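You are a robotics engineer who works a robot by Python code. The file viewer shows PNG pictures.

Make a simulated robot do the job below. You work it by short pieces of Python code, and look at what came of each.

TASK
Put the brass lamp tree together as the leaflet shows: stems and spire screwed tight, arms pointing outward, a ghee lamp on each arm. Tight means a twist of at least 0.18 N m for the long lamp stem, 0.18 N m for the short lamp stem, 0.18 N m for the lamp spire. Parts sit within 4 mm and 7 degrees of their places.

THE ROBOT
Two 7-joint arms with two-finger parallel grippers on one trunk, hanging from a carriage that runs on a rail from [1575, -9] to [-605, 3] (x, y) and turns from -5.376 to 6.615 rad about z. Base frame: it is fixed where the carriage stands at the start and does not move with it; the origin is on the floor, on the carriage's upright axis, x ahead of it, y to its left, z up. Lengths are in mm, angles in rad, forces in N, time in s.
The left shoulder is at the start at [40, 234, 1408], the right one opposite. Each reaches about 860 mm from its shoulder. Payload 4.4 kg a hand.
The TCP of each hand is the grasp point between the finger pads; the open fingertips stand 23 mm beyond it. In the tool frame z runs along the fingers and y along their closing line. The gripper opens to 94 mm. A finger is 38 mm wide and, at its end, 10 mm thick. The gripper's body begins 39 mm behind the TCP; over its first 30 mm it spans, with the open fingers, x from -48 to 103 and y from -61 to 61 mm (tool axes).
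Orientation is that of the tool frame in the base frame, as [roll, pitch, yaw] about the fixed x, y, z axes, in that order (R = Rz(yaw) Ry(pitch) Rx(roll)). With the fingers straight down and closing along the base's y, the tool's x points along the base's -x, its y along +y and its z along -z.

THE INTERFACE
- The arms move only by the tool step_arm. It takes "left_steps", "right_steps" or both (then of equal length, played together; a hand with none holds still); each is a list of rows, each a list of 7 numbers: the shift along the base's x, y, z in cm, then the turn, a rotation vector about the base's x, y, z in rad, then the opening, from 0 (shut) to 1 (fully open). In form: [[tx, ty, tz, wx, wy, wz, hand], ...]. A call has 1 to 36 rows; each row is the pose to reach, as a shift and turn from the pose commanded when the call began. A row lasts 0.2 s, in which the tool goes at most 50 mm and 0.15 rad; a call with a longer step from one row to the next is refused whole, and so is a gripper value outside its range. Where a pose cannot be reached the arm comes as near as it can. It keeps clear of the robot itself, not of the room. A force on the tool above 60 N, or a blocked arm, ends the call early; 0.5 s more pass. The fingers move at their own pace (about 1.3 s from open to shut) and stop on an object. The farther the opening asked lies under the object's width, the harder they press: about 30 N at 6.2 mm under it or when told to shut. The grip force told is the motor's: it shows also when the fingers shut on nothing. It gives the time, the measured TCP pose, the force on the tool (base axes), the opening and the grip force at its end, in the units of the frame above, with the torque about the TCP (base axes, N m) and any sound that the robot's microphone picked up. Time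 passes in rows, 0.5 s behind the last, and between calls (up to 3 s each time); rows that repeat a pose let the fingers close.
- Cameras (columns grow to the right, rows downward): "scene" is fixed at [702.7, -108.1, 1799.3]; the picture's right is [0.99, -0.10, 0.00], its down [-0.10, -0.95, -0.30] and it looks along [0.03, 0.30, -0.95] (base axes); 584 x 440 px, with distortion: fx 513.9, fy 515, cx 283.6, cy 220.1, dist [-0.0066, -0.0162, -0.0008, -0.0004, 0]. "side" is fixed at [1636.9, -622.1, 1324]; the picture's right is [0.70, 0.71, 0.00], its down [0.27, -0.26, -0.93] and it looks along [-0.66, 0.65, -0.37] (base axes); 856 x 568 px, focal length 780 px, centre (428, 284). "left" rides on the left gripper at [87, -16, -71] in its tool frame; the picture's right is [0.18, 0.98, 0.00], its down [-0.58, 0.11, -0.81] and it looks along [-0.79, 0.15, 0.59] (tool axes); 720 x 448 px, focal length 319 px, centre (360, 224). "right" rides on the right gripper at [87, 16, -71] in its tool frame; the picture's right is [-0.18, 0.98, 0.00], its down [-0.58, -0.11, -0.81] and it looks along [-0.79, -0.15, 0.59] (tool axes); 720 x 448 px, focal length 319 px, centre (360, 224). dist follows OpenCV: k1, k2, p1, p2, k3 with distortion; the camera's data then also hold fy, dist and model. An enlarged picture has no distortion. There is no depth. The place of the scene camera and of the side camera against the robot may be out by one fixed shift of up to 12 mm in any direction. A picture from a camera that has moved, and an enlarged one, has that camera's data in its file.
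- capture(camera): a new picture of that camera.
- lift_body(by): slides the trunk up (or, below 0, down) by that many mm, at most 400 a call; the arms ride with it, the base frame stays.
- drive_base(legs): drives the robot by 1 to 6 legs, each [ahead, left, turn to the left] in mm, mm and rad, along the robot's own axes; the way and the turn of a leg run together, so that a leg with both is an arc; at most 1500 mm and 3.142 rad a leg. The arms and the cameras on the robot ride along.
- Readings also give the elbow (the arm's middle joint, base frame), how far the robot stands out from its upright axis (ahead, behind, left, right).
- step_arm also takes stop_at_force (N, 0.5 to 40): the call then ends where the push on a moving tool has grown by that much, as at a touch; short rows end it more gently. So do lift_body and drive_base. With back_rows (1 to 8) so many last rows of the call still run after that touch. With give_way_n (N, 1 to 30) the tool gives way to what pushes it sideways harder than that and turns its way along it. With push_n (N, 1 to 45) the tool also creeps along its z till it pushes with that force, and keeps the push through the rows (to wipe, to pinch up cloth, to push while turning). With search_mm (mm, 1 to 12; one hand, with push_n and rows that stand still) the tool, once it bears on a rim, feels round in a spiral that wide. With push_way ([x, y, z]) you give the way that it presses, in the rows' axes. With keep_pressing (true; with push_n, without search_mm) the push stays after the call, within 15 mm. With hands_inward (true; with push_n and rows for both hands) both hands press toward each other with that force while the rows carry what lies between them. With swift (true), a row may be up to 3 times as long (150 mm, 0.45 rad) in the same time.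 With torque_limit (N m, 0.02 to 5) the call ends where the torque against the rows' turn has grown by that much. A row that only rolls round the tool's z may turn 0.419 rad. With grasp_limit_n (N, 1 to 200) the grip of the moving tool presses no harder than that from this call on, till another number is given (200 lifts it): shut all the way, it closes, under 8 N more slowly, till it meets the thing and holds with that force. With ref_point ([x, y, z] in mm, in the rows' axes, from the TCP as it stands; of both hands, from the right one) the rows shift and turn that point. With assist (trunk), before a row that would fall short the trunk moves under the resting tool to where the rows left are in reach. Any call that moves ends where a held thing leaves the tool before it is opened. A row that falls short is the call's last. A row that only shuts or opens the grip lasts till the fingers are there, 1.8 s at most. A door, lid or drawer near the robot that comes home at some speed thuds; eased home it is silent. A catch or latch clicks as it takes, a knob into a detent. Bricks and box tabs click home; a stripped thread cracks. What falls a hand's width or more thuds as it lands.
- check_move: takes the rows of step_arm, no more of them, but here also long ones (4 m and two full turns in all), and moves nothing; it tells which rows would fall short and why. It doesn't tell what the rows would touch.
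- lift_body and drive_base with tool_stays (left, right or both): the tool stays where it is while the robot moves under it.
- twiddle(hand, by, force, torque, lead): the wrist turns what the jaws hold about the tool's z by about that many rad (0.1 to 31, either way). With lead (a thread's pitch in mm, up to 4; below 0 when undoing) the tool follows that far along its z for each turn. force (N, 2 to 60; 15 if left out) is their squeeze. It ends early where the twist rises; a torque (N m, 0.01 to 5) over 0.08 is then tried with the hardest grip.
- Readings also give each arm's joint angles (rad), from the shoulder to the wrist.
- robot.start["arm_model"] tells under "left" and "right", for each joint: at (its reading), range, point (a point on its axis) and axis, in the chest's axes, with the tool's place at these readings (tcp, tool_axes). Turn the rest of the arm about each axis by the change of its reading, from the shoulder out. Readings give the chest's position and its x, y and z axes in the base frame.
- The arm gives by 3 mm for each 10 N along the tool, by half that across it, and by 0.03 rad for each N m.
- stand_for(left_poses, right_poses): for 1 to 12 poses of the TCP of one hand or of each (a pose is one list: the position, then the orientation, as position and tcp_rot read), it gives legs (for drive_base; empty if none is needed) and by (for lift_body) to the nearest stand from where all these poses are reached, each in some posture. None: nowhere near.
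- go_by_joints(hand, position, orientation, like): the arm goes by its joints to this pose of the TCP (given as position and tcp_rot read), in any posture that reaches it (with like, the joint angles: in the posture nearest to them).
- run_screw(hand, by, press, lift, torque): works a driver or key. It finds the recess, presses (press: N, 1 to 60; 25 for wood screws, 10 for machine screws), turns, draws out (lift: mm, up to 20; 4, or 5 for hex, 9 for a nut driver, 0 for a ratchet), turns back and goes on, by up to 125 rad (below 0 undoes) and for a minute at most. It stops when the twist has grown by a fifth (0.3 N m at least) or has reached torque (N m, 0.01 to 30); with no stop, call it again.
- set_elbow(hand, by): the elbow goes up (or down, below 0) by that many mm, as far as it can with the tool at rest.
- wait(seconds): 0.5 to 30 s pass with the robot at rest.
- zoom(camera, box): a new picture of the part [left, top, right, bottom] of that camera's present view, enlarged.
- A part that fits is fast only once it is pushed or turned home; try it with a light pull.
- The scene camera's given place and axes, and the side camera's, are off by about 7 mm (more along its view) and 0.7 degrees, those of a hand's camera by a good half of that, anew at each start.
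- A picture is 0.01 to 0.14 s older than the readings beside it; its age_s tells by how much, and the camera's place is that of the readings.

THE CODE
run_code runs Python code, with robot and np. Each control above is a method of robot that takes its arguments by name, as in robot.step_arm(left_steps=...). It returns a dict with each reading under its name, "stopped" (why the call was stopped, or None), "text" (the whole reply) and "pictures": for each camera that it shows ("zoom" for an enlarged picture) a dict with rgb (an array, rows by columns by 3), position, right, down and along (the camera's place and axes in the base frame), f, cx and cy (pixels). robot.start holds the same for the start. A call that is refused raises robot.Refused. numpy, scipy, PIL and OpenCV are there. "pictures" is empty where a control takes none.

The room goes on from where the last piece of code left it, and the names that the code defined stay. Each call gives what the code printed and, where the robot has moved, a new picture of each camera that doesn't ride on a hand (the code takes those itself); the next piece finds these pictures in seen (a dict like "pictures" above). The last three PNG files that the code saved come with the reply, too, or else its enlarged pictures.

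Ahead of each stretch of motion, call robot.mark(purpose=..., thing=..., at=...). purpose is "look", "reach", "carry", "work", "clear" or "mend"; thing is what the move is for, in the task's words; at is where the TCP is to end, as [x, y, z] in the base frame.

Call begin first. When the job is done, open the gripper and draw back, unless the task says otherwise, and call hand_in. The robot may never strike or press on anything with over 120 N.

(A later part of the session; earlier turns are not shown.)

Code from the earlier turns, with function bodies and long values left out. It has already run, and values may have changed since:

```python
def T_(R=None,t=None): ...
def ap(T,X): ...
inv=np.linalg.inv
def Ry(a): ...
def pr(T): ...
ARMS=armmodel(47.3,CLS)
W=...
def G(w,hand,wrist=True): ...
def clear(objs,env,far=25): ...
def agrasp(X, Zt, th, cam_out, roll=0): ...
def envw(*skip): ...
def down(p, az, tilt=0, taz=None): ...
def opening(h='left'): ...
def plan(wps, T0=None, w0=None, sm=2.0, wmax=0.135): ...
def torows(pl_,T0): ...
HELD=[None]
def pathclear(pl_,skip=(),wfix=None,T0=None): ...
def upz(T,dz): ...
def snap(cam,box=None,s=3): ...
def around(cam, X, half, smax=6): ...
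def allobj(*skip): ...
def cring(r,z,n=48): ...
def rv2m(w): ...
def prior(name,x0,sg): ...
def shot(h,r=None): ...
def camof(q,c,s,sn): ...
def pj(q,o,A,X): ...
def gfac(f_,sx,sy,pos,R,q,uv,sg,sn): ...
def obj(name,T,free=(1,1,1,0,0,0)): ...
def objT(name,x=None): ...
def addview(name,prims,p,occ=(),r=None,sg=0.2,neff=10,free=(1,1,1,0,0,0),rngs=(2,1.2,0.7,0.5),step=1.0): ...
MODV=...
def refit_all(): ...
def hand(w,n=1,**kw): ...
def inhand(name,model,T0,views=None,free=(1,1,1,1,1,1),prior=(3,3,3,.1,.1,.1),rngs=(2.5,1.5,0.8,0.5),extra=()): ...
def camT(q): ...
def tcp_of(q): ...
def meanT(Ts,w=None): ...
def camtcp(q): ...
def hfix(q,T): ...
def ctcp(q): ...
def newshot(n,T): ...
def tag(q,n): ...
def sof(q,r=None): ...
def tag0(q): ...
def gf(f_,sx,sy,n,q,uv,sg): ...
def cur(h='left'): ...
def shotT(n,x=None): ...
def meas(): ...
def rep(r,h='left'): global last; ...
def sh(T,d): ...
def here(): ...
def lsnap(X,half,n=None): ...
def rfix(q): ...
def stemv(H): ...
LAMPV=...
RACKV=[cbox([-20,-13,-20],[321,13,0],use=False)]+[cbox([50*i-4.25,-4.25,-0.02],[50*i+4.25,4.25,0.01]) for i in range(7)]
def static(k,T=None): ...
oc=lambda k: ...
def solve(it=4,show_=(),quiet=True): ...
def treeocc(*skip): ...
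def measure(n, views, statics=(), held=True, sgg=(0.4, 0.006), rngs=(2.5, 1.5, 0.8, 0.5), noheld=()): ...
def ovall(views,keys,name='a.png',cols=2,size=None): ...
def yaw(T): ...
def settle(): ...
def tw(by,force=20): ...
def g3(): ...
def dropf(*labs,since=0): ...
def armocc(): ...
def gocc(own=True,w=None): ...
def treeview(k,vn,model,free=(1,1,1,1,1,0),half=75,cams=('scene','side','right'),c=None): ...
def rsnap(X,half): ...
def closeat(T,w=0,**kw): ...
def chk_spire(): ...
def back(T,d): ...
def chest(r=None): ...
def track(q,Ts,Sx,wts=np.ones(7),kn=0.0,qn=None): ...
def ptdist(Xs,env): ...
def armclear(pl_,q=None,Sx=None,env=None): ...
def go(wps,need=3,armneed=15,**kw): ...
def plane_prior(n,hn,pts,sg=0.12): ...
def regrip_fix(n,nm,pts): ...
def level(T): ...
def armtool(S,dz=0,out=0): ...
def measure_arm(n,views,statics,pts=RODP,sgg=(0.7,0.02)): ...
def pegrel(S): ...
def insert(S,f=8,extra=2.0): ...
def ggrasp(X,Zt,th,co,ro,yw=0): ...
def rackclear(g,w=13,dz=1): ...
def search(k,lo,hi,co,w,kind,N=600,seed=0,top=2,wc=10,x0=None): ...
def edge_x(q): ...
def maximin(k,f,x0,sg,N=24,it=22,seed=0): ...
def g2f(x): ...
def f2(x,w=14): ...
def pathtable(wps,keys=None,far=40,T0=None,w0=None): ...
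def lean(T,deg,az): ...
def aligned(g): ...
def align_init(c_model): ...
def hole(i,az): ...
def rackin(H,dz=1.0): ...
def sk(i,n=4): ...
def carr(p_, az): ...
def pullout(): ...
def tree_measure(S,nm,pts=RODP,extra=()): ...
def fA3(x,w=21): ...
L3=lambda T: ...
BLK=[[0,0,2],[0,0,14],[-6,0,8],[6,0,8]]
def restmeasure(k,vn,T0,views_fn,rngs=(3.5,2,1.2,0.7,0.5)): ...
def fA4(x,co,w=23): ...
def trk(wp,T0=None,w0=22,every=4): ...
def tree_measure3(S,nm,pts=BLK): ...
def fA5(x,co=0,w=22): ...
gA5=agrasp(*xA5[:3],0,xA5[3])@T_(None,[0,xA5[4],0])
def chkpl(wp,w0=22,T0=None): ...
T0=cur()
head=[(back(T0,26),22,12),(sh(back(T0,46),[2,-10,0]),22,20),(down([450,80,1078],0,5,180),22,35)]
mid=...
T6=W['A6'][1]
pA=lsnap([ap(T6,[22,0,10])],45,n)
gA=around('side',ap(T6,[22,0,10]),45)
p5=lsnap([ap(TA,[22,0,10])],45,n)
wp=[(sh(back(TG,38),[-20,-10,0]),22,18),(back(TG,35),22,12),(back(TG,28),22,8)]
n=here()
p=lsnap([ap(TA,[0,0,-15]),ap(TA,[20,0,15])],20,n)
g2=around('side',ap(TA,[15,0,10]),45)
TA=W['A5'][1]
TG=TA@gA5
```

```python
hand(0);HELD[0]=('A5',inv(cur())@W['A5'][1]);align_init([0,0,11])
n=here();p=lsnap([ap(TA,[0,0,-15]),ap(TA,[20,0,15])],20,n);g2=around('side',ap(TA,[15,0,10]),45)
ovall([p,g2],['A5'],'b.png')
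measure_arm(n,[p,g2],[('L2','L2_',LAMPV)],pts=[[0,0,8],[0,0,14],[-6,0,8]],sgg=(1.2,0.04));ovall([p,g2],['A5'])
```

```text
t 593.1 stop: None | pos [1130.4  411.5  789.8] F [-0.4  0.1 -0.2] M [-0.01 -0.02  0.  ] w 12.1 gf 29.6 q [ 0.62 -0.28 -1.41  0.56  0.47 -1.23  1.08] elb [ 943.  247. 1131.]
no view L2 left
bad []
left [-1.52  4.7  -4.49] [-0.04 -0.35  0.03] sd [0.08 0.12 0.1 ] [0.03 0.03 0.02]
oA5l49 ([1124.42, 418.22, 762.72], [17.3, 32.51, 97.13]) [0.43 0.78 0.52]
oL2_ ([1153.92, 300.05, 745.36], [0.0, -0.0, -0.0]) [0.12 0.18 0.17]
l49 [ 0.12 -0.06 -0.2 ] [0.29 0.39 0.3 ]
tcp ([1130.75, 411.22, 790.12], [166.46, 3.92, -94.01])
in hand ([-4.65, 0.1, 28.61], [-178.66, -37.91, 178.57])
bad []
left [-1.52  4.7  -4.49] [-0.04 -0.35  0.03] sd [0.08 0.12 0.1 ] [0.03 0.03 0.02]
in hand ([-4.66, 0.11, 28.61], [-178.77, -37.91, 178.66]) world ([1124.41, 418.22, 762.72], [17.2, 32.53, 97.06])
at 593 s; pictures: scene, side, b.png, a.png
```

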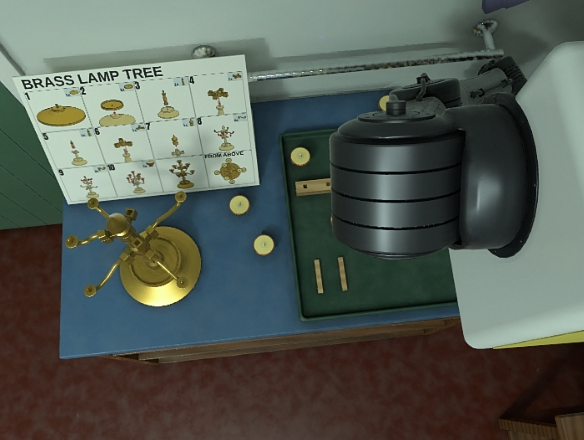

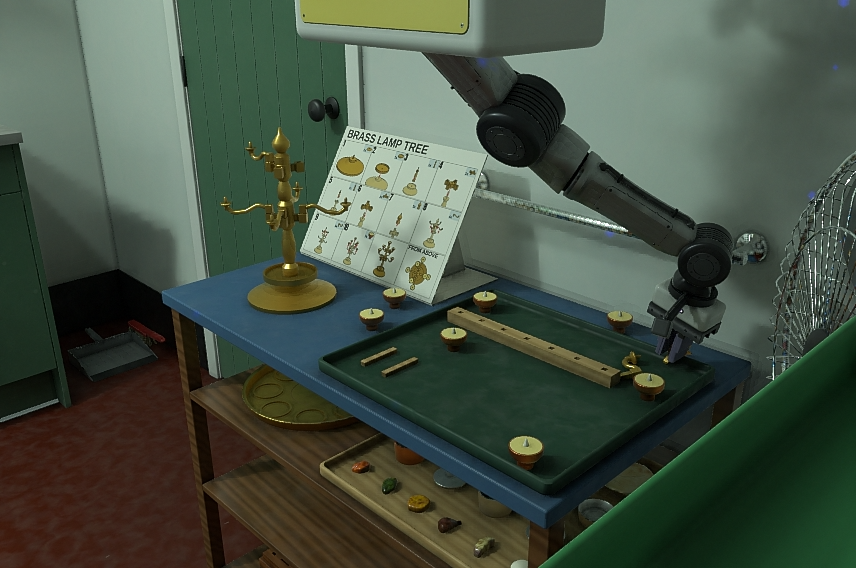

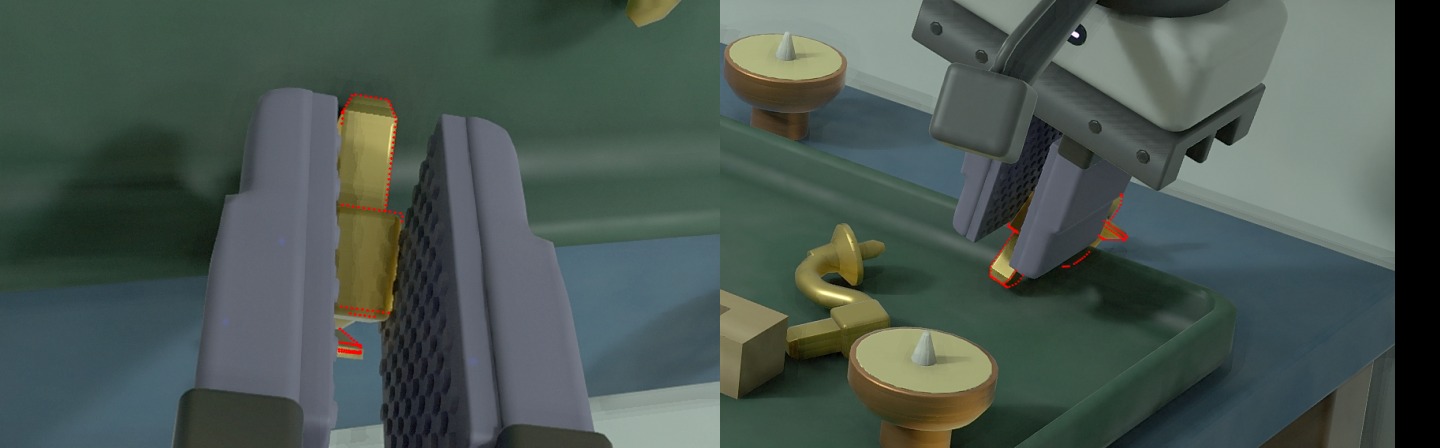

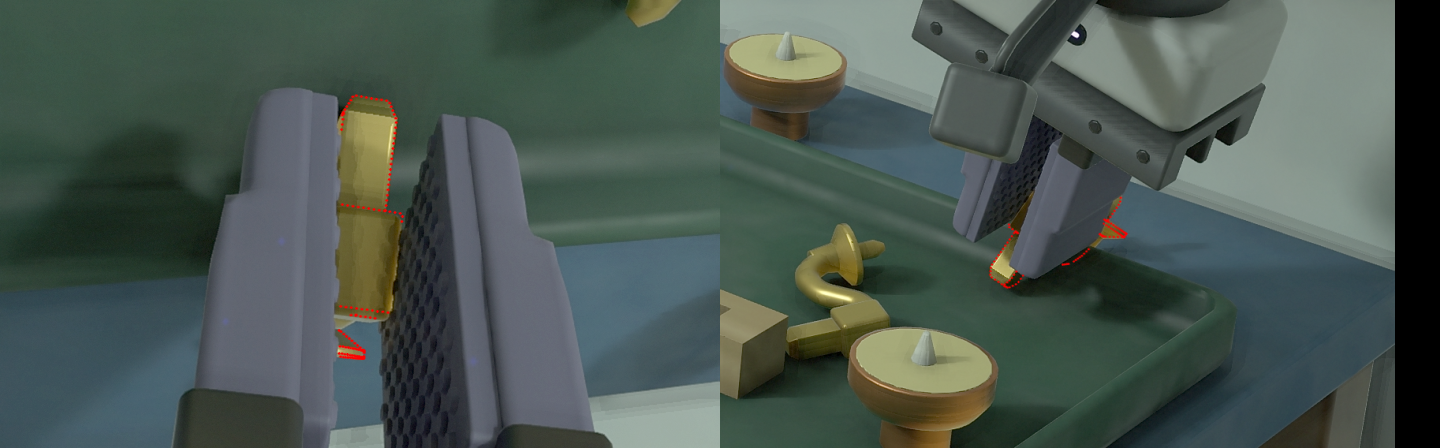

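```python
H=hole(5,90);g=inv(HELD[0][1]);print([(dz,rackclear(g,22,dz),rackclear(g,12,dz)) for dz in(3,4,5,6,7)])
T0=cur()
wp=[(sh(T0,[0,-1,14]),0,7),(sh(T0,[-6,-8,40]),0,14),(lean(sh(T0,[-60,-70,50]),10,250),0,25),(armtool(H,36),0,22),(armtool(H,21.5),0,7)]
pathtable(wp);pl=go(wp,dry=True)
print(clear([(G(22,'left'),armtool(H,5))],{k:v for k,v in envw('A5').items() if k!='rack'},far=40))
```

```text
[(3, 0.2, 0.3), (4, 0.4, 0.4), (5, 1.4, 1.4), (6, 2.3, 2.4), (7, 2.3, 2.4)]
17 {'rim': (-0.0, 0, 0), 'table': (2.4, 9, 0), 'tray': (3.2, 1, 0), 'rack': (4.5, 1, 16), 'rail': (16.3, 12, 0), 'A6': (16.4, 0, 0)}
arm (83, 'rail', 0) (0.13, 'j2', 0) [ 0.37  0.41 -1.69  1.64 -0.35 -1.28  1.81] [ 683.  175. 1079.]
rows 17 clear grip (4.0, 'rim', 3, 0) held (3.8, 'rim', 5, 2)
(15.0, 'tray', 0)
at 593 s; pictures: scene, side
```

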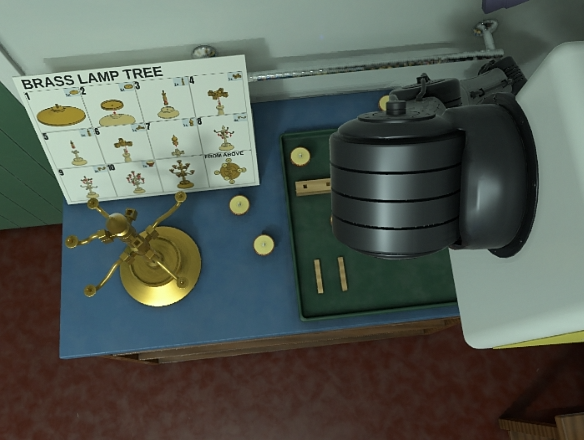

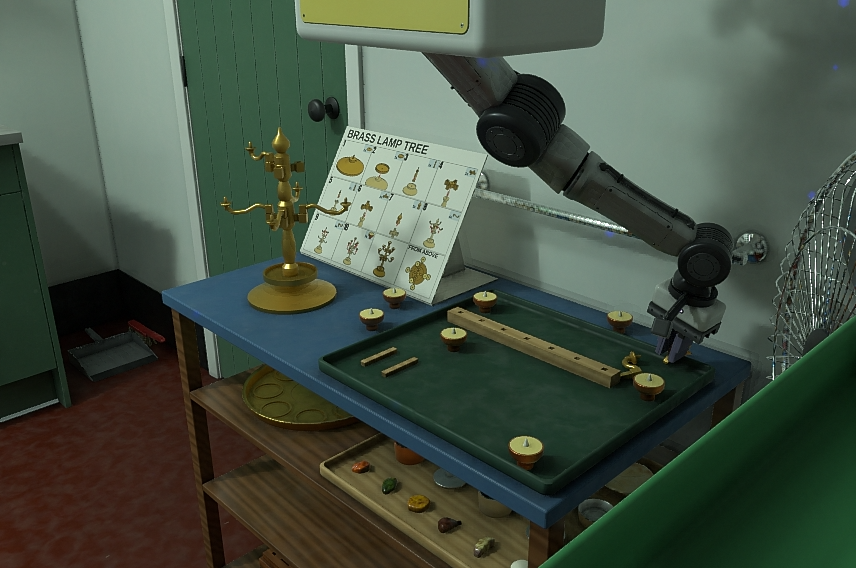

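```python
robot.mark(purpose='carry',thing='second short arm to the rack, to grip it anew',at=L3(armtool(H,5.5)))
r=go(wp);settle()
n=here();p=lsnap([ap(H,[0,0,0]),ap(H,[0,0,35])],22,n);g2=around('side',ap(H,[20,0,15]),50)
measure_arm(n,[p,g2],[('rack','rack_',RACKV)],pts=[[0,0,8],[0,0,14],[-6,0,8]],sgg=(0.8,0.03));ovall([p,g2],['A5']);H=hole(5,90);pegrel(H)
g=inv(HELD[0][1]);print([(dz,rackclear(g,22,dz),rackclear(g,12,dz)) for dz in(4,5,6,7)])
```

```text
arm (83, 'rail', 0) (0.13, 'j2', 0) [ 0.37  0.41 -1.69  1.64 -0.35 -1.28  1.81] [ 683.  175. 1079.]
rows 17 clear grip (4.0, 'rim', 3, 0) held (3.8, 'rim', 5, 2)
t 596.8 stop: None | pos [979.2 276.8 807.7] F [ 0.6  0.1 -1.3] M [-0.02  0.01  0.02] w 12.1 gf 29.8 q [ 0.35  0.42 -1.65  1.64 -0.37 -1.27  1.78] elb [ 682.  168. 1080.]
   off [-0.61 -1.01  1.77] [ 0.1   0.15 -0.18]
t 597.8 stop: None | pos [979.4 277.  808. ] F [-0.4  0.4 -1.6] M [-0.05 -0.01 -0.02] w 12.1 gf 30.4 q [ 0.35  0.42 -1.65  1.64 -0.37 -1.27  1.78] elb [ 682.  168. 1080.]
bad []
left [-1.51  4.7  -4.49] [-0.04 -0.35  0.03] sd [0.07 0.12 0.1 ] [0.03 0.03 0.02]
oA5l50 ([979.57, 297.45, 789.32], [-0.15, 0.66, 89.47]) [0.23 0.45 0.25]
orack_ ([780.04, 300.16, 765.66], [-0.0, 0.0, -0.34]) [0.09 0.11 0.13]
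l50 [-0.25 -0.38  0.2 ] [0.15 0.32 0.15]
tcp ([978.92, 276.75, 808.36], [-179.61, 38.0, -91.32])
in hand ([-4.59, 0.02, 27.76], [-179.03, -38.64, 178.68])
bad []
left [-1.51  4.7  -4.49] [-0.04 -0.35  0.03] sd [0.07 0.12 0.1 ] [0.03 0.03 0.02]
in hand ([-4.58, 0.04, 27.75], [-179.18, -38.63, 178.82]) world ([979.54, 297.42, 789.32], [-0.21, 0.64, 89.36])
peg tip in socket frame [-1.74  0.43  6.66] angles [-0.21, 0.64, -0.3]
[(4, -0.3, -0.3), (5, 0.7, 0.7), (6, 1.7, 1.7), (7, 1.7, 1.8)]
at 598 s; pictures: scene, side, a.png
```

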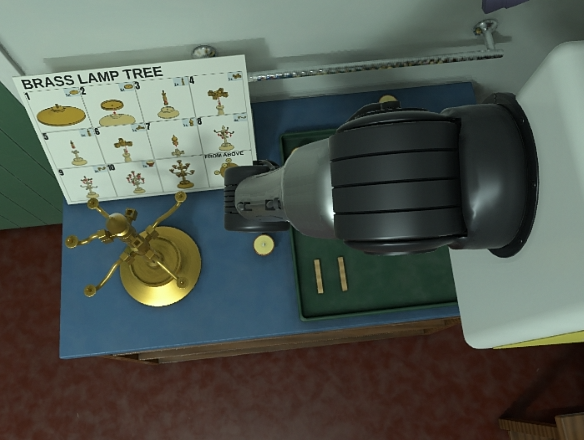

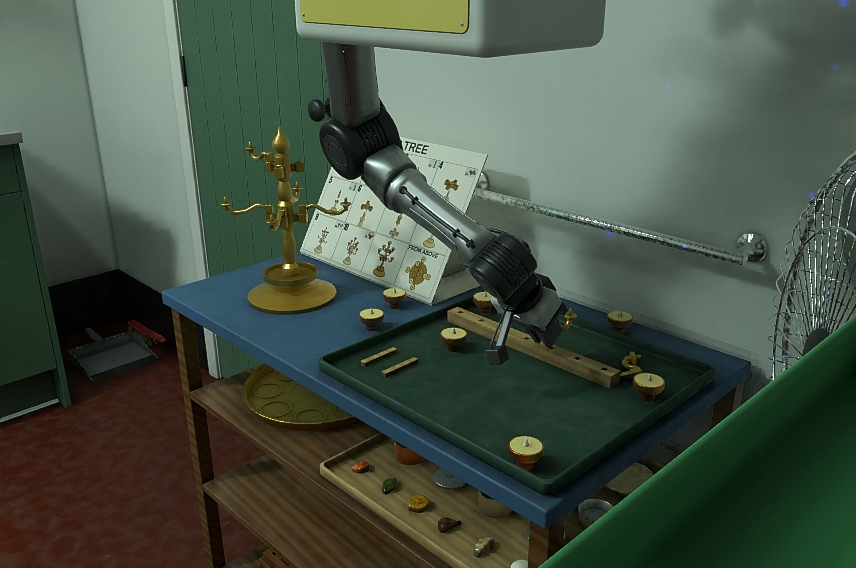

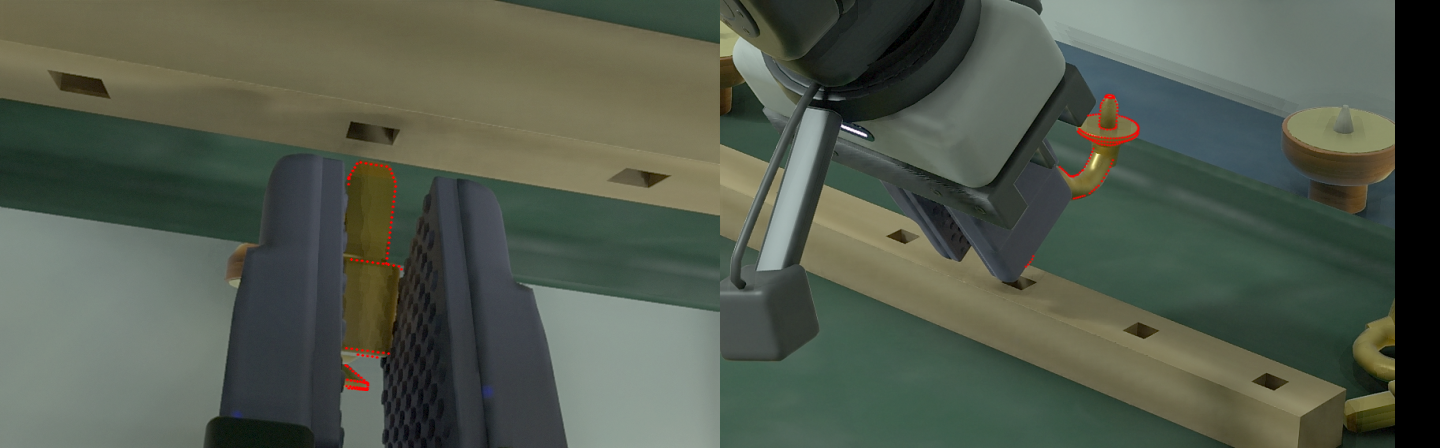

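```python
r=rackin(H,dz=5.8)
n=here();p=lsnap([ap(H,[0,0,0]),ap(H,[0,0,20])],22,n);g2=around('side',ap(H,[20,0,15]),50)
measure_arm(n,[p,g2],[('rack','rack_',RACKV)],pts=None,sgg=(0.4,0.01));ovall([p,g2],['A5']);pegrel(H)
```

```text
finger to rack (1.5, 'rack', 0)
arm (130, 'hub3', 0) (0.74, 'j6', 0) [ 0.33  0.39 -1.65  1.56 -0.39 -1.23  1.81] [ 690.  163. 1073.]
rows 9 clear grip (99,) held (99,)
t 599.8 stop: None | pos [979.5 278.8 789. ] F [-0.3 -1.   0. ] M [-0.04  0.05  0.06] w 12.1 gf 30.4 q [ 0.33  0.39 -1.65  1.56 -0.39 -1.23  1.81] elb [ 690.  162. 1070.]
   off [-0.18  0.11 -0.52] [-0.11 -0.21  0.17]
peg tip in socket frame [  0.01   0.03 -11.37] angles [-0.06, 0.03, 0.05]
bad []
left [-1.51  4.7  -4.49] [-0.04 -0.35  0.03] sd [0.07 0.11 0.1 ] [0.03 0.03 0.02]
oA5l51 ([980.13, 298.7, 771.05], [-0.27, 0.11, 89.79]) [0.23 0.35 0.21]
orack_ ([780.04, 300.17, 765.67], [-0.0, 0.0, -0.34]) [0.08 0.11 0.12]
l51 [-0.03 -0.17 -0.29] [0.16 0.31 0.12]
tcp ([979.51, 277.93, 789.84], [-179.79, 38.6, -91.07])
in hand ([-4.52, -0.13, 27.65], [-179.31, -38.7, 178.73])
peg tip in socket frame [ -0.3   -0.17 -11.61] angles [-0.27, 0.11, 0.13]
at 600 s; pictures: scene, side, a.png
```

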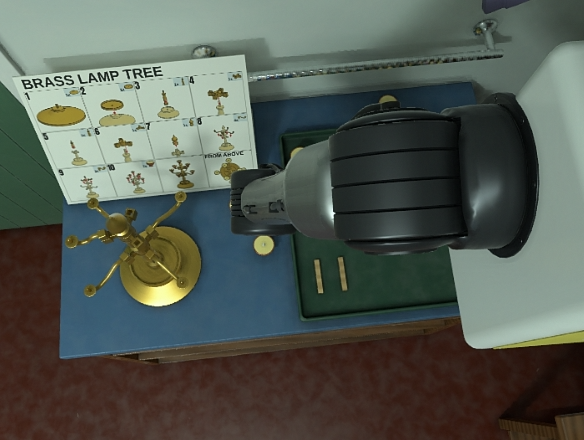

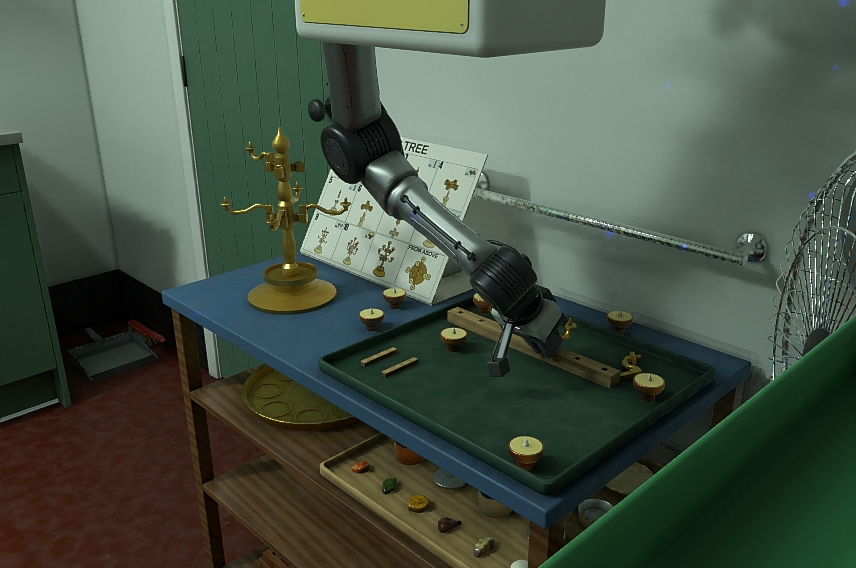

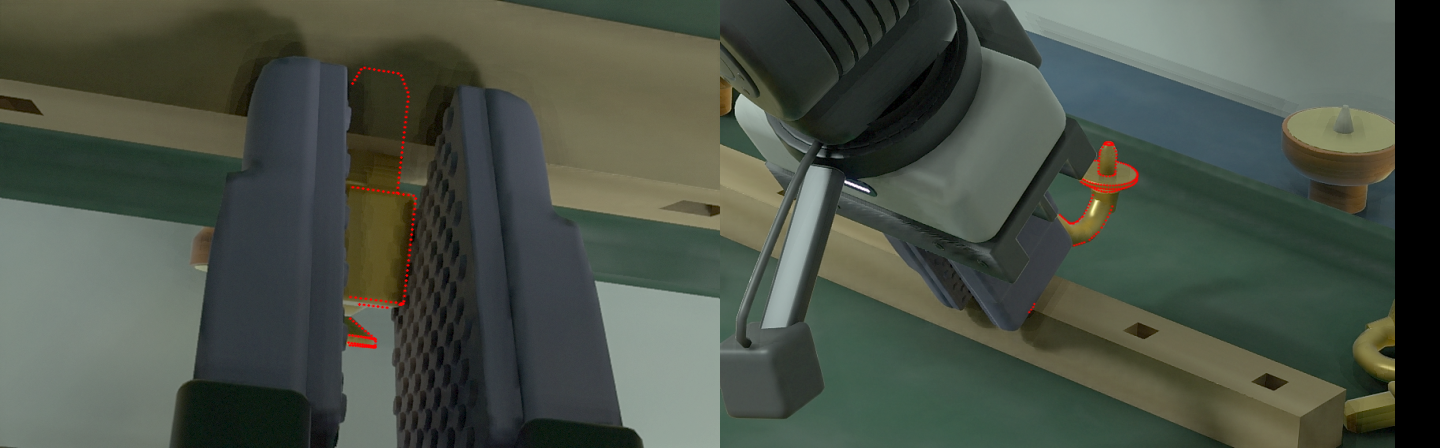

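```python
gS=agrasp(10,3.2,6,0)
robot.mark(purpose='reach',thing='block of the second short arm, gripped from above',at=L3(H@gS))
hand(24);HELD[0]=None
n=here();p=lsnap([ap(H,[0,0,0]),ap(H,[0,0,20])],22,n);g2=around('side',ap(H,[20,0,15]),50)
W['A5']=(ARMS,H@T_(Ry(0.03),[0,0,0.8]));ovall([p,g2],['A5'])
```

```text
t 600.7 stop: None | pos [980.4 278.6 789.5] F [ 2.3 -0.3  2.5] M [0.   0.01 0.01] w 23.7 gf 0.2 q [ 0.33  0.39 -1.64  1.56 -0.39 -1.23  1.81] elb [ 691.  163. 1071.]
at 601 s; pictures: scene, side, a.png
```

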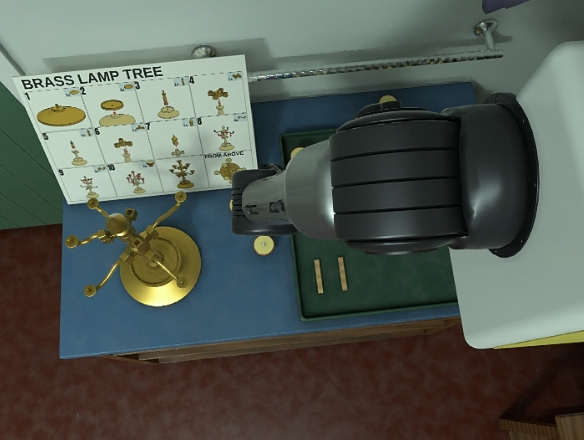

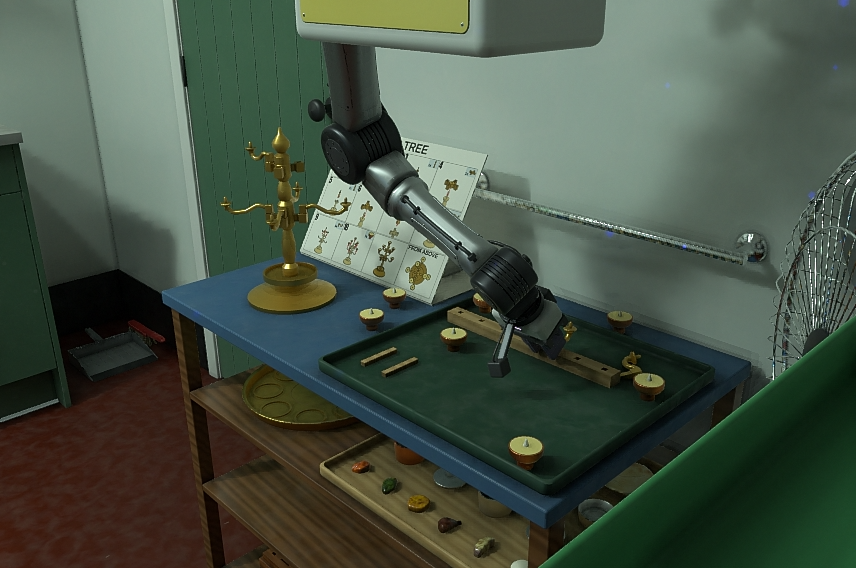

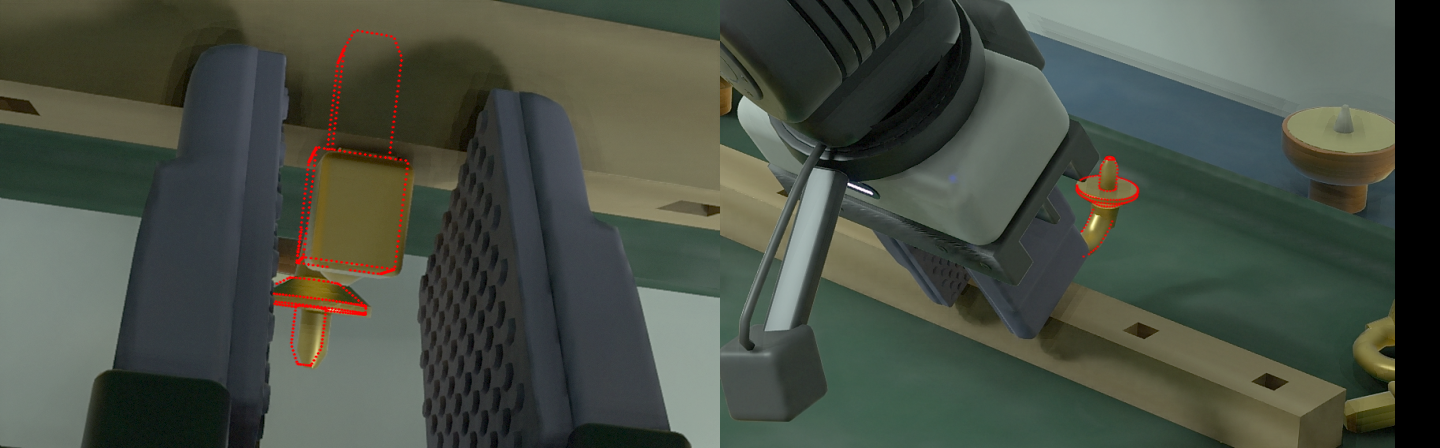

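```python
TAl=H@T_(Ry(0.025),[0.1,0,0.8]);T0=cur()
wp=[(sh(T0,[0,-1,5]),24,5),(TAl@agrasp(2,10,-18,0),24,20),(TAl@agrasp(8.5,6,2,0),24,20),(TAl@gS,24,8)]
pathtable(wp);r=go(wp,need=None,sm=1.5)
n,vs=restmeasure('A5','A5r',W['A5'][1],lambda n:[lsnap([ap(H,[0,0,0]),ap(H,[20,0,15])],25,n),around('side',ap(H,[20,0,15]),50)])
measure(n,vs,[('rack','rack_',RACKV)],held=False);W['A5']=(ARMS,objT('A5r'));TA=W['A5'][1];H=hole(5,90)
print('in hole',pr(inv(H)@TA));print('target in tool',pr(inv(cur())@TA@gS),'block',ap(inv(cur())@TA,np.array([0,0,8.])))
```

```text
10 {'rack': (2.1, 0, 0), 'A5': (5.6, 3, 0), 'tray': (15.7, 0, 0), 'table': (21.7, 0, 0)}
arm (129, 'rail', 9) (0.76, 'j2', 9) [ 0.53  0.36 -1.5   1.42  0.74 -1.22  1.23] [ 706.  233. 1101.]
rows 9 clear grip (99,) held (99,)
t 602.9 stop: None | pos [979.7 313.7 792.3] F [ 0.3 -0.4  0.1] M [ 0.02 -0.02 -0.01] w 23.9 gf 0.2 q [ 0.53  0.36 -1.5   1.42  0.74 -1.22  1.22] elb [ 709.  235. 1102.]
   off [-0.7   1.2  -0.09] [ 0.04 -0.21  0.06]
bad []
left [-1.51  4.7  -4.49] [-0.04 -0.35  0.03] sd [0.07 0.11 0.1 ] [0.03 0.03 0.02]
oA5r ([980.23, 299.32, 766.44], [-0.75, 1.48, 89.87]) [0.45 0.65 0.43]
l53 [0.16 0.22 0.18] [0.36 0.37 0.4 ]
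tcp ([980.07, 312.7, 792.37], [-179.94, -7.42, -90.33])
bad []
left [-1.51  4.7  -4.48] [-0.04 -0.35  0.03] sd [0.07 0.11 0.1 ] [0.03 0.03 0.02]
orack_ ([780.04, 300.15, 765.69], [-0.0, 0.0, -0.35]) [0.08 0.11 0.12]
l53 [ 0.32  0.53 -0.18] [0.13 0.17 0.21]
tcp ([980.22, 313.01, 792.01], [-179.93, -7.41, -90.33])
in hole ([0.23, -0.36, 0.87], [-0.68, 1.6, 0.15])
target in tool ([0.74, 0.09, -0.18], [0.62, 0.18, -0.06]) block [11.25 -0.13 19.06]
at 603 s; pictures: scene, side, a.png
```

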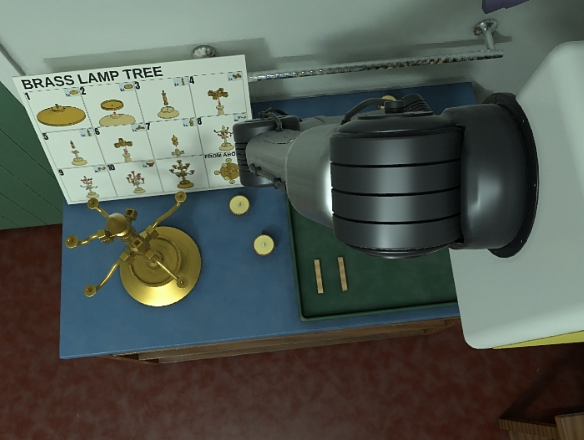

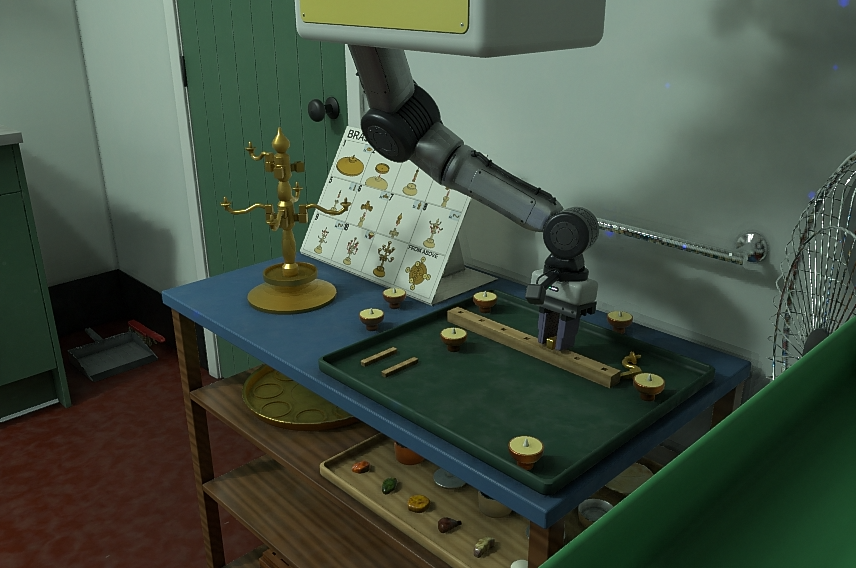

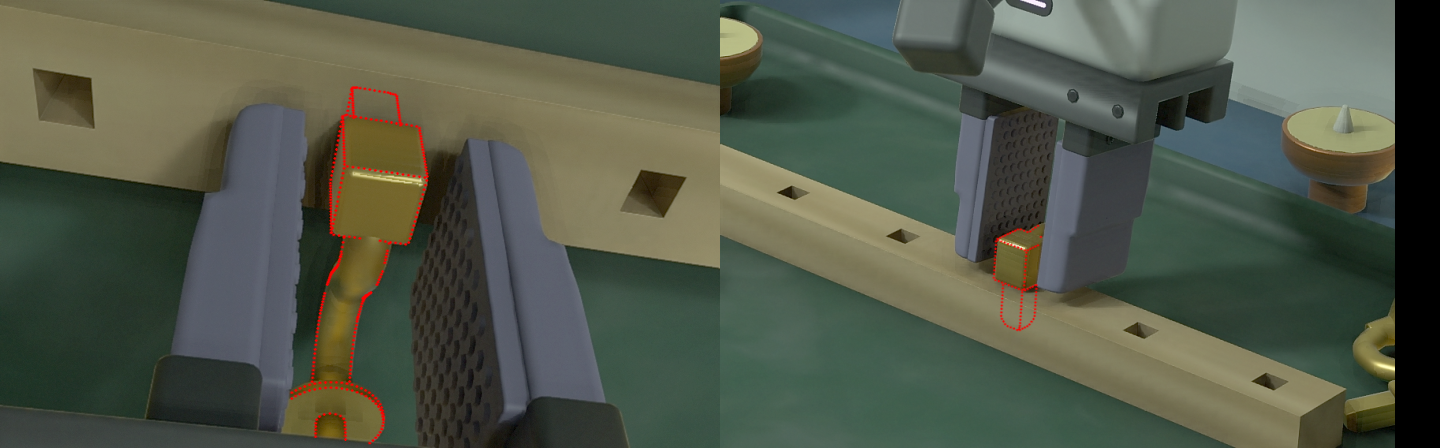

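```python
hand(0);HELD[0]=('A5',inv(cur())@W['A5'][1]);align_init([0,0,8])
n=here();p=lsnap([ap(H,[0,0,0]),ap(H,[20,0,15])],25,n);g2=around('side',ap(H,[20,0,15]),50)
measure_arm(n,[p,g2],[('rack','rack_',RACKV)],pts=BLK,sgg=(0.5,0.02))
S=sk(1,3)
wp=[(upz(cur(),24),0,6),(upz(cur(),50),0,16),(carr([780,270,890],85),0,45),(carr([620,235,990],76),0,45),(carr([520,225,1055],72),0,35),(armtool(S,42,12),0,18),(armtool(S,28,2),0,8),(armtool(S,21.5,0.3),0,4)]
pathtable(wp);pl=trk(wp,w0=0,every=2)
```

```text
t 603.6 stop: None | pos [979.7 313.9 792.5] F [ 1.  -0.8 -0.2] M [-0.01 -0.02  0.01] w 11.9 gf 29.6 q [ 0.53  0.36 -1.5   1.42  0.74 -1.22  1.22] elb [ 709.  235. 1102.]
bad []
left [-1.51  4.71 -4.49] [-0.04 -0.34  0.03] sd [0.07 0.11 0.1 ] [0.03 0.03 0.02]
oA5l54 ([980.2, 299.36, 766.4], [-0.43, 1.37, 90.22]) [0.22 0.28 0.25]
orack_ ([780.04, 300.14, 765.7], [-0.0, 0.0, -0.35]) [0.08 0.11 0.12]
l54 [-0.04  0.32  0.14] [0.12 0.17 0.2 ]
tcp ([980.19, 313.33, 792.14], [-179.92, -7.41, -90.33])
in hand ([10.53, -0.05, 27.33], [179.58, 6.04, 179.46])
bad []
left [-1.51  4.71 -4.49] [-0.04 -0.34  0.03] sd [0.07 0.11 0.1 ] [0.03 0.03 0.02]
in hand ([10.54, -0.03, 27.33], [179.7, 6.08, 179.5]) world ([980.18, 299.35, 766.41], [-0.31, 1.33, 90.18])
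27 {'rack': (-10.1, 1, 0), 'hub3': (4.3, 1, 26), 'tray': (5.5, 1, 0), 'spire': (8.2, 0, 26), 'table': (11.5, 1, 0), 'short': (18.1, 0, 26)}
0 [980. 313. 794.] [ 0.53  0.36 -1.5   1.43  0.74 -1.22  1.23] elb [ 706.  233. 1101.] wr [980. 334. 954.]
2 [980. 313. 804.] [ 0.54  0.37 -1.5   1.47  0.74 -1.25  1.24] elb [ 701.  235. 1104.] wr [980. 334. 965.]
4 [980. 313. 818.] [ 0.55  0.39 -1.49  1.52  0.74 -1.28  1.26] elb [ 695.  238. 1107.] wr [980. 334. 979.]
6 [962. 311. 847.] [ 0.57  0.46 -1.49  1.65  0.76 -1.33  1.28] elb [ 668.  239. 1119.] wr [ 962.  331. 1008.]
8 [885. 299. 878.] [ 0.57  0.68 -1.48  1.86  0.77 -1.33  1.24] elb [ 594.  223. 1153.] wr [ 886.  318. 1039.]
10 [802. 286. 909.] [ 0.58  0.92 -1.48  2.01  0.8  -1.27  1.14] elb [ 526.  195. 1203.] wr [ 804.  304. 1070.]
12 [726. 271. 951.] [ 0.6   1.17 -1.48  2.14  0.86 -1.2   0.99] elb [ 472.  159. 1268.] wr [ 729.  288. 1112.]
14 [652. 254. 998.] [ 0.62  1.42 -1.47  2.22  0.97 -1.11  0.77] elb [ 437.  113. 1342.] wr [ 656.  271. 1159.]
16 [ 588.  244. 1039.] [ 0.65  1.62 -1.45  2.23  1.11 -1.03  0.52] elb [ 425.   69. 1405.] wr [ 593.  261. 1200.]
18 [ 532.  238. 1073.] [ 0.67  1.77 -1.42  2.19  1.26 -0.98  0.26] elb [ 426.   35. 1450.] wr [ 538.  254. 1234.]
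20 [ 495.  227. 1075.] [ 0.66  1.83 -1.45  2.12  1.33 -0.92  0.11] elb [ 428.   22. 1466.] wr [ 501.  243. 1236.]
22 [ 475.  216. 1065.] [ 0.64  1.84 -1.48  2.07  1.34 -0.86  0.05] elb [ 429.   20. 1469.] wr [ 482.  232. 1226.]
24 [ 473.  210. 1054.] [ 0.63  1.83 -1.51  2.05  1.32 -0.82  0.06] elb [ 428.   22. 1466.] wr [ 479.  226. 1215.]
26 [ 473.  209. 1050.] [ 0.63  1.82 -1.52  2.05  1.32 -0.81  0.06] elb [ 428.   23. 1464.] wr [ 479.  225. 1211.]
26 [ 473.  209. 1050.] [ 0.63  1.82 -1.52  2.05  1.32 -0.81  0.06] elb [ 428.   23. 1464.] wr [ 479.  225. 1211.]
((74, 'spire', 9), (0.28, 'j4', 15), array([ 0.63,  1.82, -1.52,  2.05,  1.32, -0.81,  0.06]), array([ 428.,   23., 1464.]))
every row is in reach
at 604 s; pictures: scene, side, 834_zoom.png, 835_zoom.png
```

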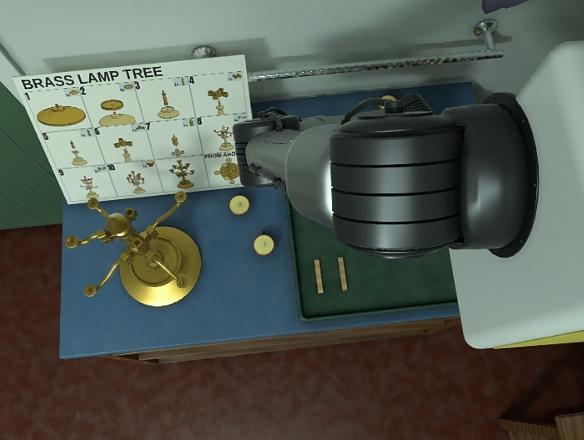

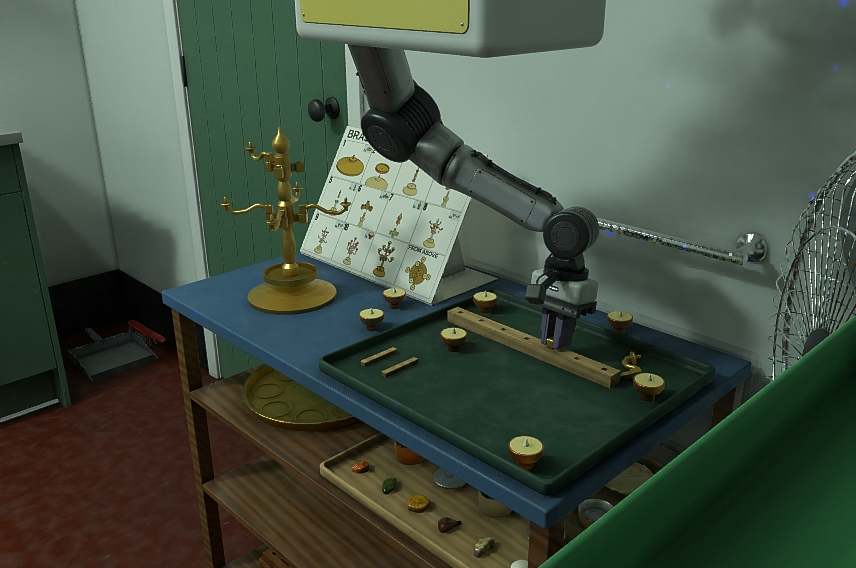

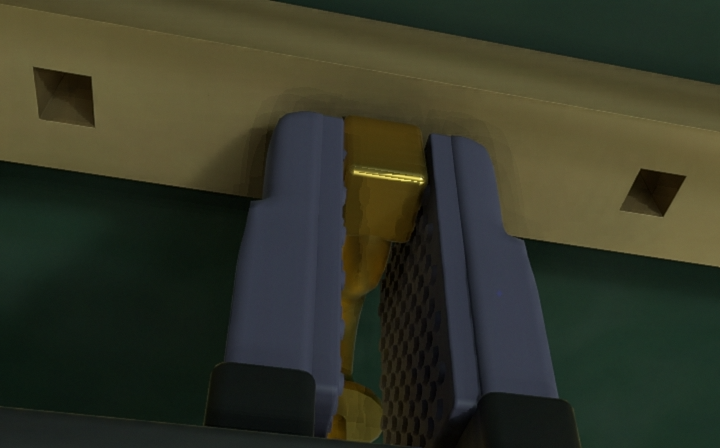

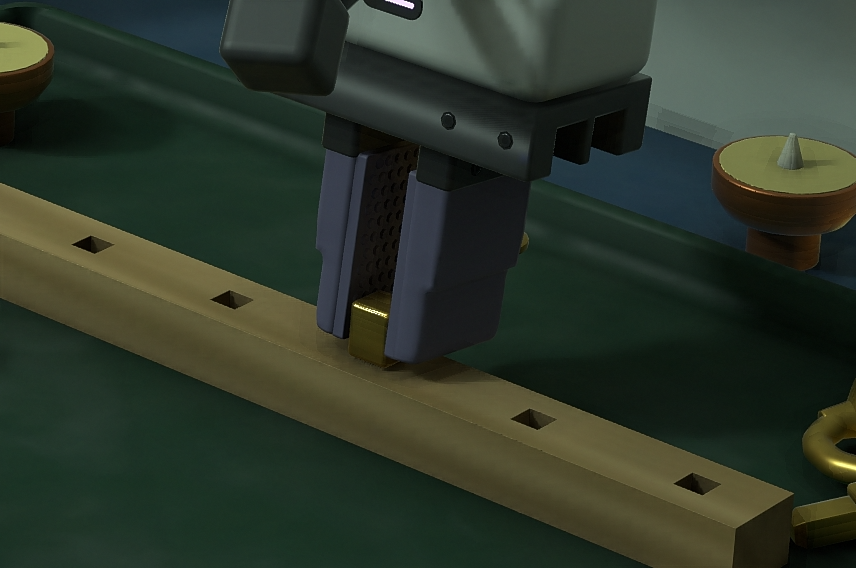

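```python
robot.mark(purpose='carry',thing='second short arm into the three-socket hub',at=L3(armtool(S,0)))
pullout()
wp=[(upz(cur(),28),0,16),(carr([790,270,905],85),0,42),(carr([620,235,1000],76),0,42),(carr([520,225,1055],72),0,32),(armtool(S,42,12),0,18),(armtool(S,28,2),0,8),(armtool(S,21.5,0.3),0,4)]
r=go(wp,armneed=50);settle()
n=here();p=lsnap([ap(S,[0,0,35]),sk(0,3)[:3,3],sk(2,3)[:3,3]],20,n);g2=around('side',ap(S,[10,0,15]),40);g4=rsnap(ap(S,[10,0,15]),45)
measure(n,[p,g2,g4],[('hub3','hub3V',MODV['hub3'])],sgg=(0.4,0.008));regrip_fix(n,'A5',BLK)
ovall([p,g2,g4],['A5','hub3','spire']);S=sk(1,3);pegrel(S)
```

```text
arm (129, 'rail', 0) (0.74, 'j6', 5) [ 0.55  0.38 -1.5   1.51  0.74 -1.27  1.25] [ 697.  237. 1106.]
rows 5 clear grip (99,) held (99,)
t 605.2 stop: None | pos [978.9 311.6 813.2] F [ 0.6  0.2 -0.6] M [0.04 0.02 0.02] w 11.9 gf 29.8 q [ 0.56  0.38 -1.51  1.51  0.75 -1.26  1.26] elb [ 698.  239. 1107.]
   off [-0.8  -1.44 -0.3 ] [ 0.03 -0.13  0.02]
arm (77, 'spire', 6) (0.26, 'j4', 12) [ 0.65  1.82 -1.53  2.05  1.31 -0.82  0.06] [ 428.   22. 1462.]
rows 24 clear grip (8.2, 'spire', 0, 23) held (4.3, 'hub3', 1, 23)
t 610.3 stop: None | pos [ 474.1  209.5 1047.9] F [ 0.3  0.1 -1.5] M [-0.05  0.02 -0.01] w 11.9 gf 30.3 q [ 0.64  1.81 -1.53  2.05  1.3  -0.82  0.07] elb [ 430.   26. 1462.]
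   off [ 1.49  0.94 -1.14] [0.04 0.08 0.09]
t 611.3 stop: None | pos [ 474.   209.4 1048.1] F [ 0.6  0.  -0.2] M [-0.01  0.03 -0.02] w 11.9 gf 29.8 q [ 0.64  1.81 -1.53  2.05  1.3  -0.82  0.07] elb [ 429.   20. 1462.]
bad [('A5l55left', 3.9), ('hub3Vleft', 3.3), ('hub3Vside', 4.0)]
left [-1.5   4.72 -4.48] [-0.04 -0.34  0.03] sd [0.07 0.11 0.1 ] [0.03 0.03 0.02]
oA5l55 ([469.49, 196.11, 1022.9], [0.21, -0.34, 71.4]) [0.22 0.19 0.23]
ohub3V ([458.36, 166.3, 984.61], [0.11, 0.12, -48.47]) [0.14 0.13 0.14]
l55 [ 0.24 -0.   -0.41] [0.16 0.2  0.28]
tcp ([473.93, 209.18, 1049.04], [179.69, -6.05, -108.93])
in hand ([10.98, -0.19, 27.45], [179.86, 6.39, 179.63])
bad []
left [-1.5   4.72 -4.48] [-0.04 -0.34  0.03] sd [0.07 0.11 0.1 ] [0.03 0.03 0.02]
in hand ([10.95, -0.03, 27.5], [179.84, 6.43, 179.8]) world ([469.36, 196.16, 1022.87], [0.17, -0.37, 71.23])
peg tip in socket frame [ 0.92 -0.92  3.26] angles [0.17, -0.37, -0.29]
at 611 s; pictures: scene, side, a.png
```

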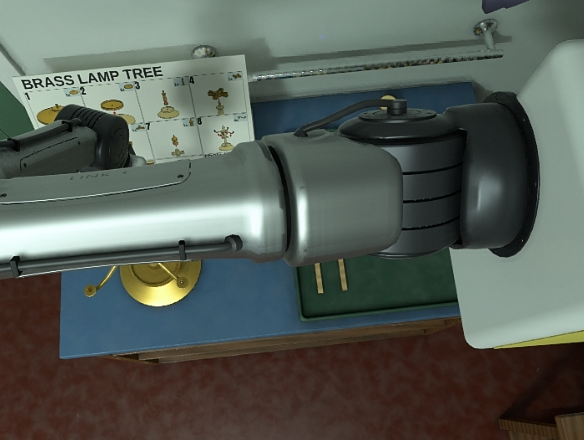

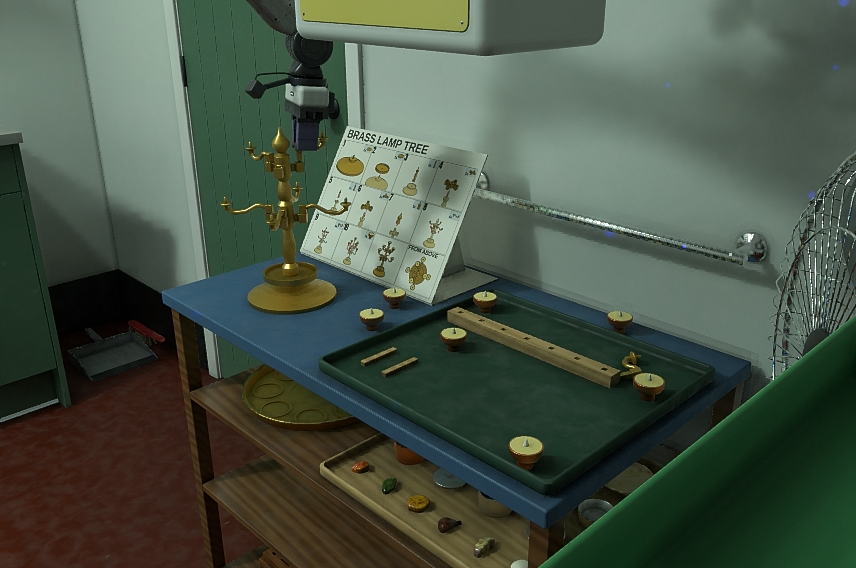

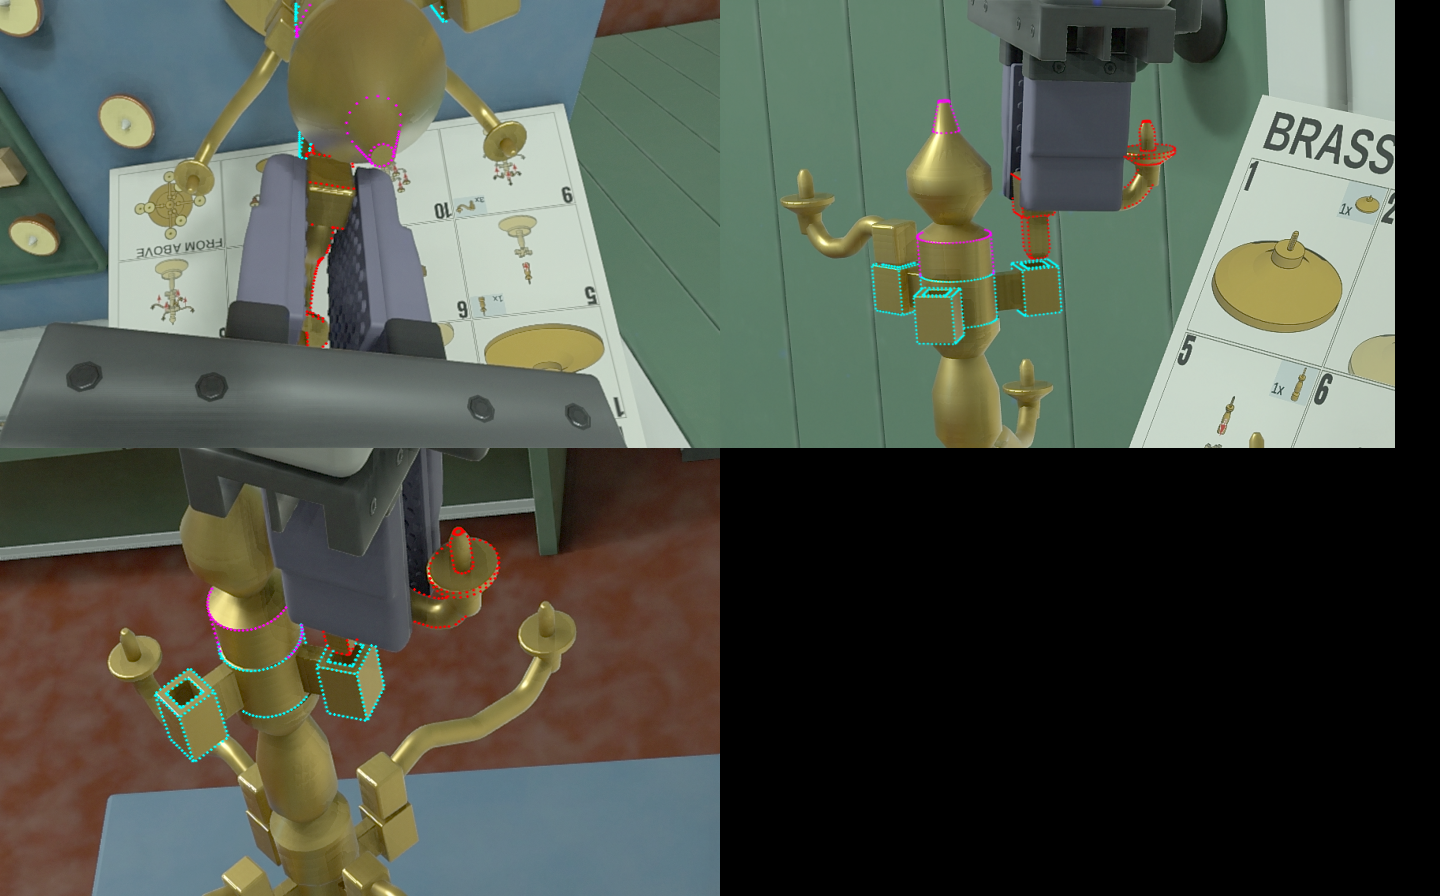

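```python
r=insert(S,f=7,extra=1.5)
g2=around('side',ap(S,[10,0,10]),40);g4=rsnap(ap(S,[10,0,15]),40);ovall([g2,g4],['A5','hub3']);SA5=S.copy()
```

```text
arm (142, 'spire', 13) (0.47, 'j4', 0) [ 0.63  1.77 -1.56  2.    1.28 -0.79  0.08] [ 426.   34. 1448.]
rows 13 clear grip (99,) held (99,)
t 614.2 stop: None | pos [ 472.4  209.3 1027.6] F [2.6 2.7 4.1] M [ 0.   -0.06  0.07] w 11.9 gf 29.9 q [ 0.62  1.77 -1.55  2.    1.29 -0.79  0.09] elb [ 425.   33. 1448.]
   off [ 0.02 -0.11  1.23] [-0.05 -0.02  0.21]
peg tip in socket frame [ -0.04  -0.04 -18.13] angles [-0.01, 0.01, 0.06]
at 615 s; pictures: scene, side, a.png
```

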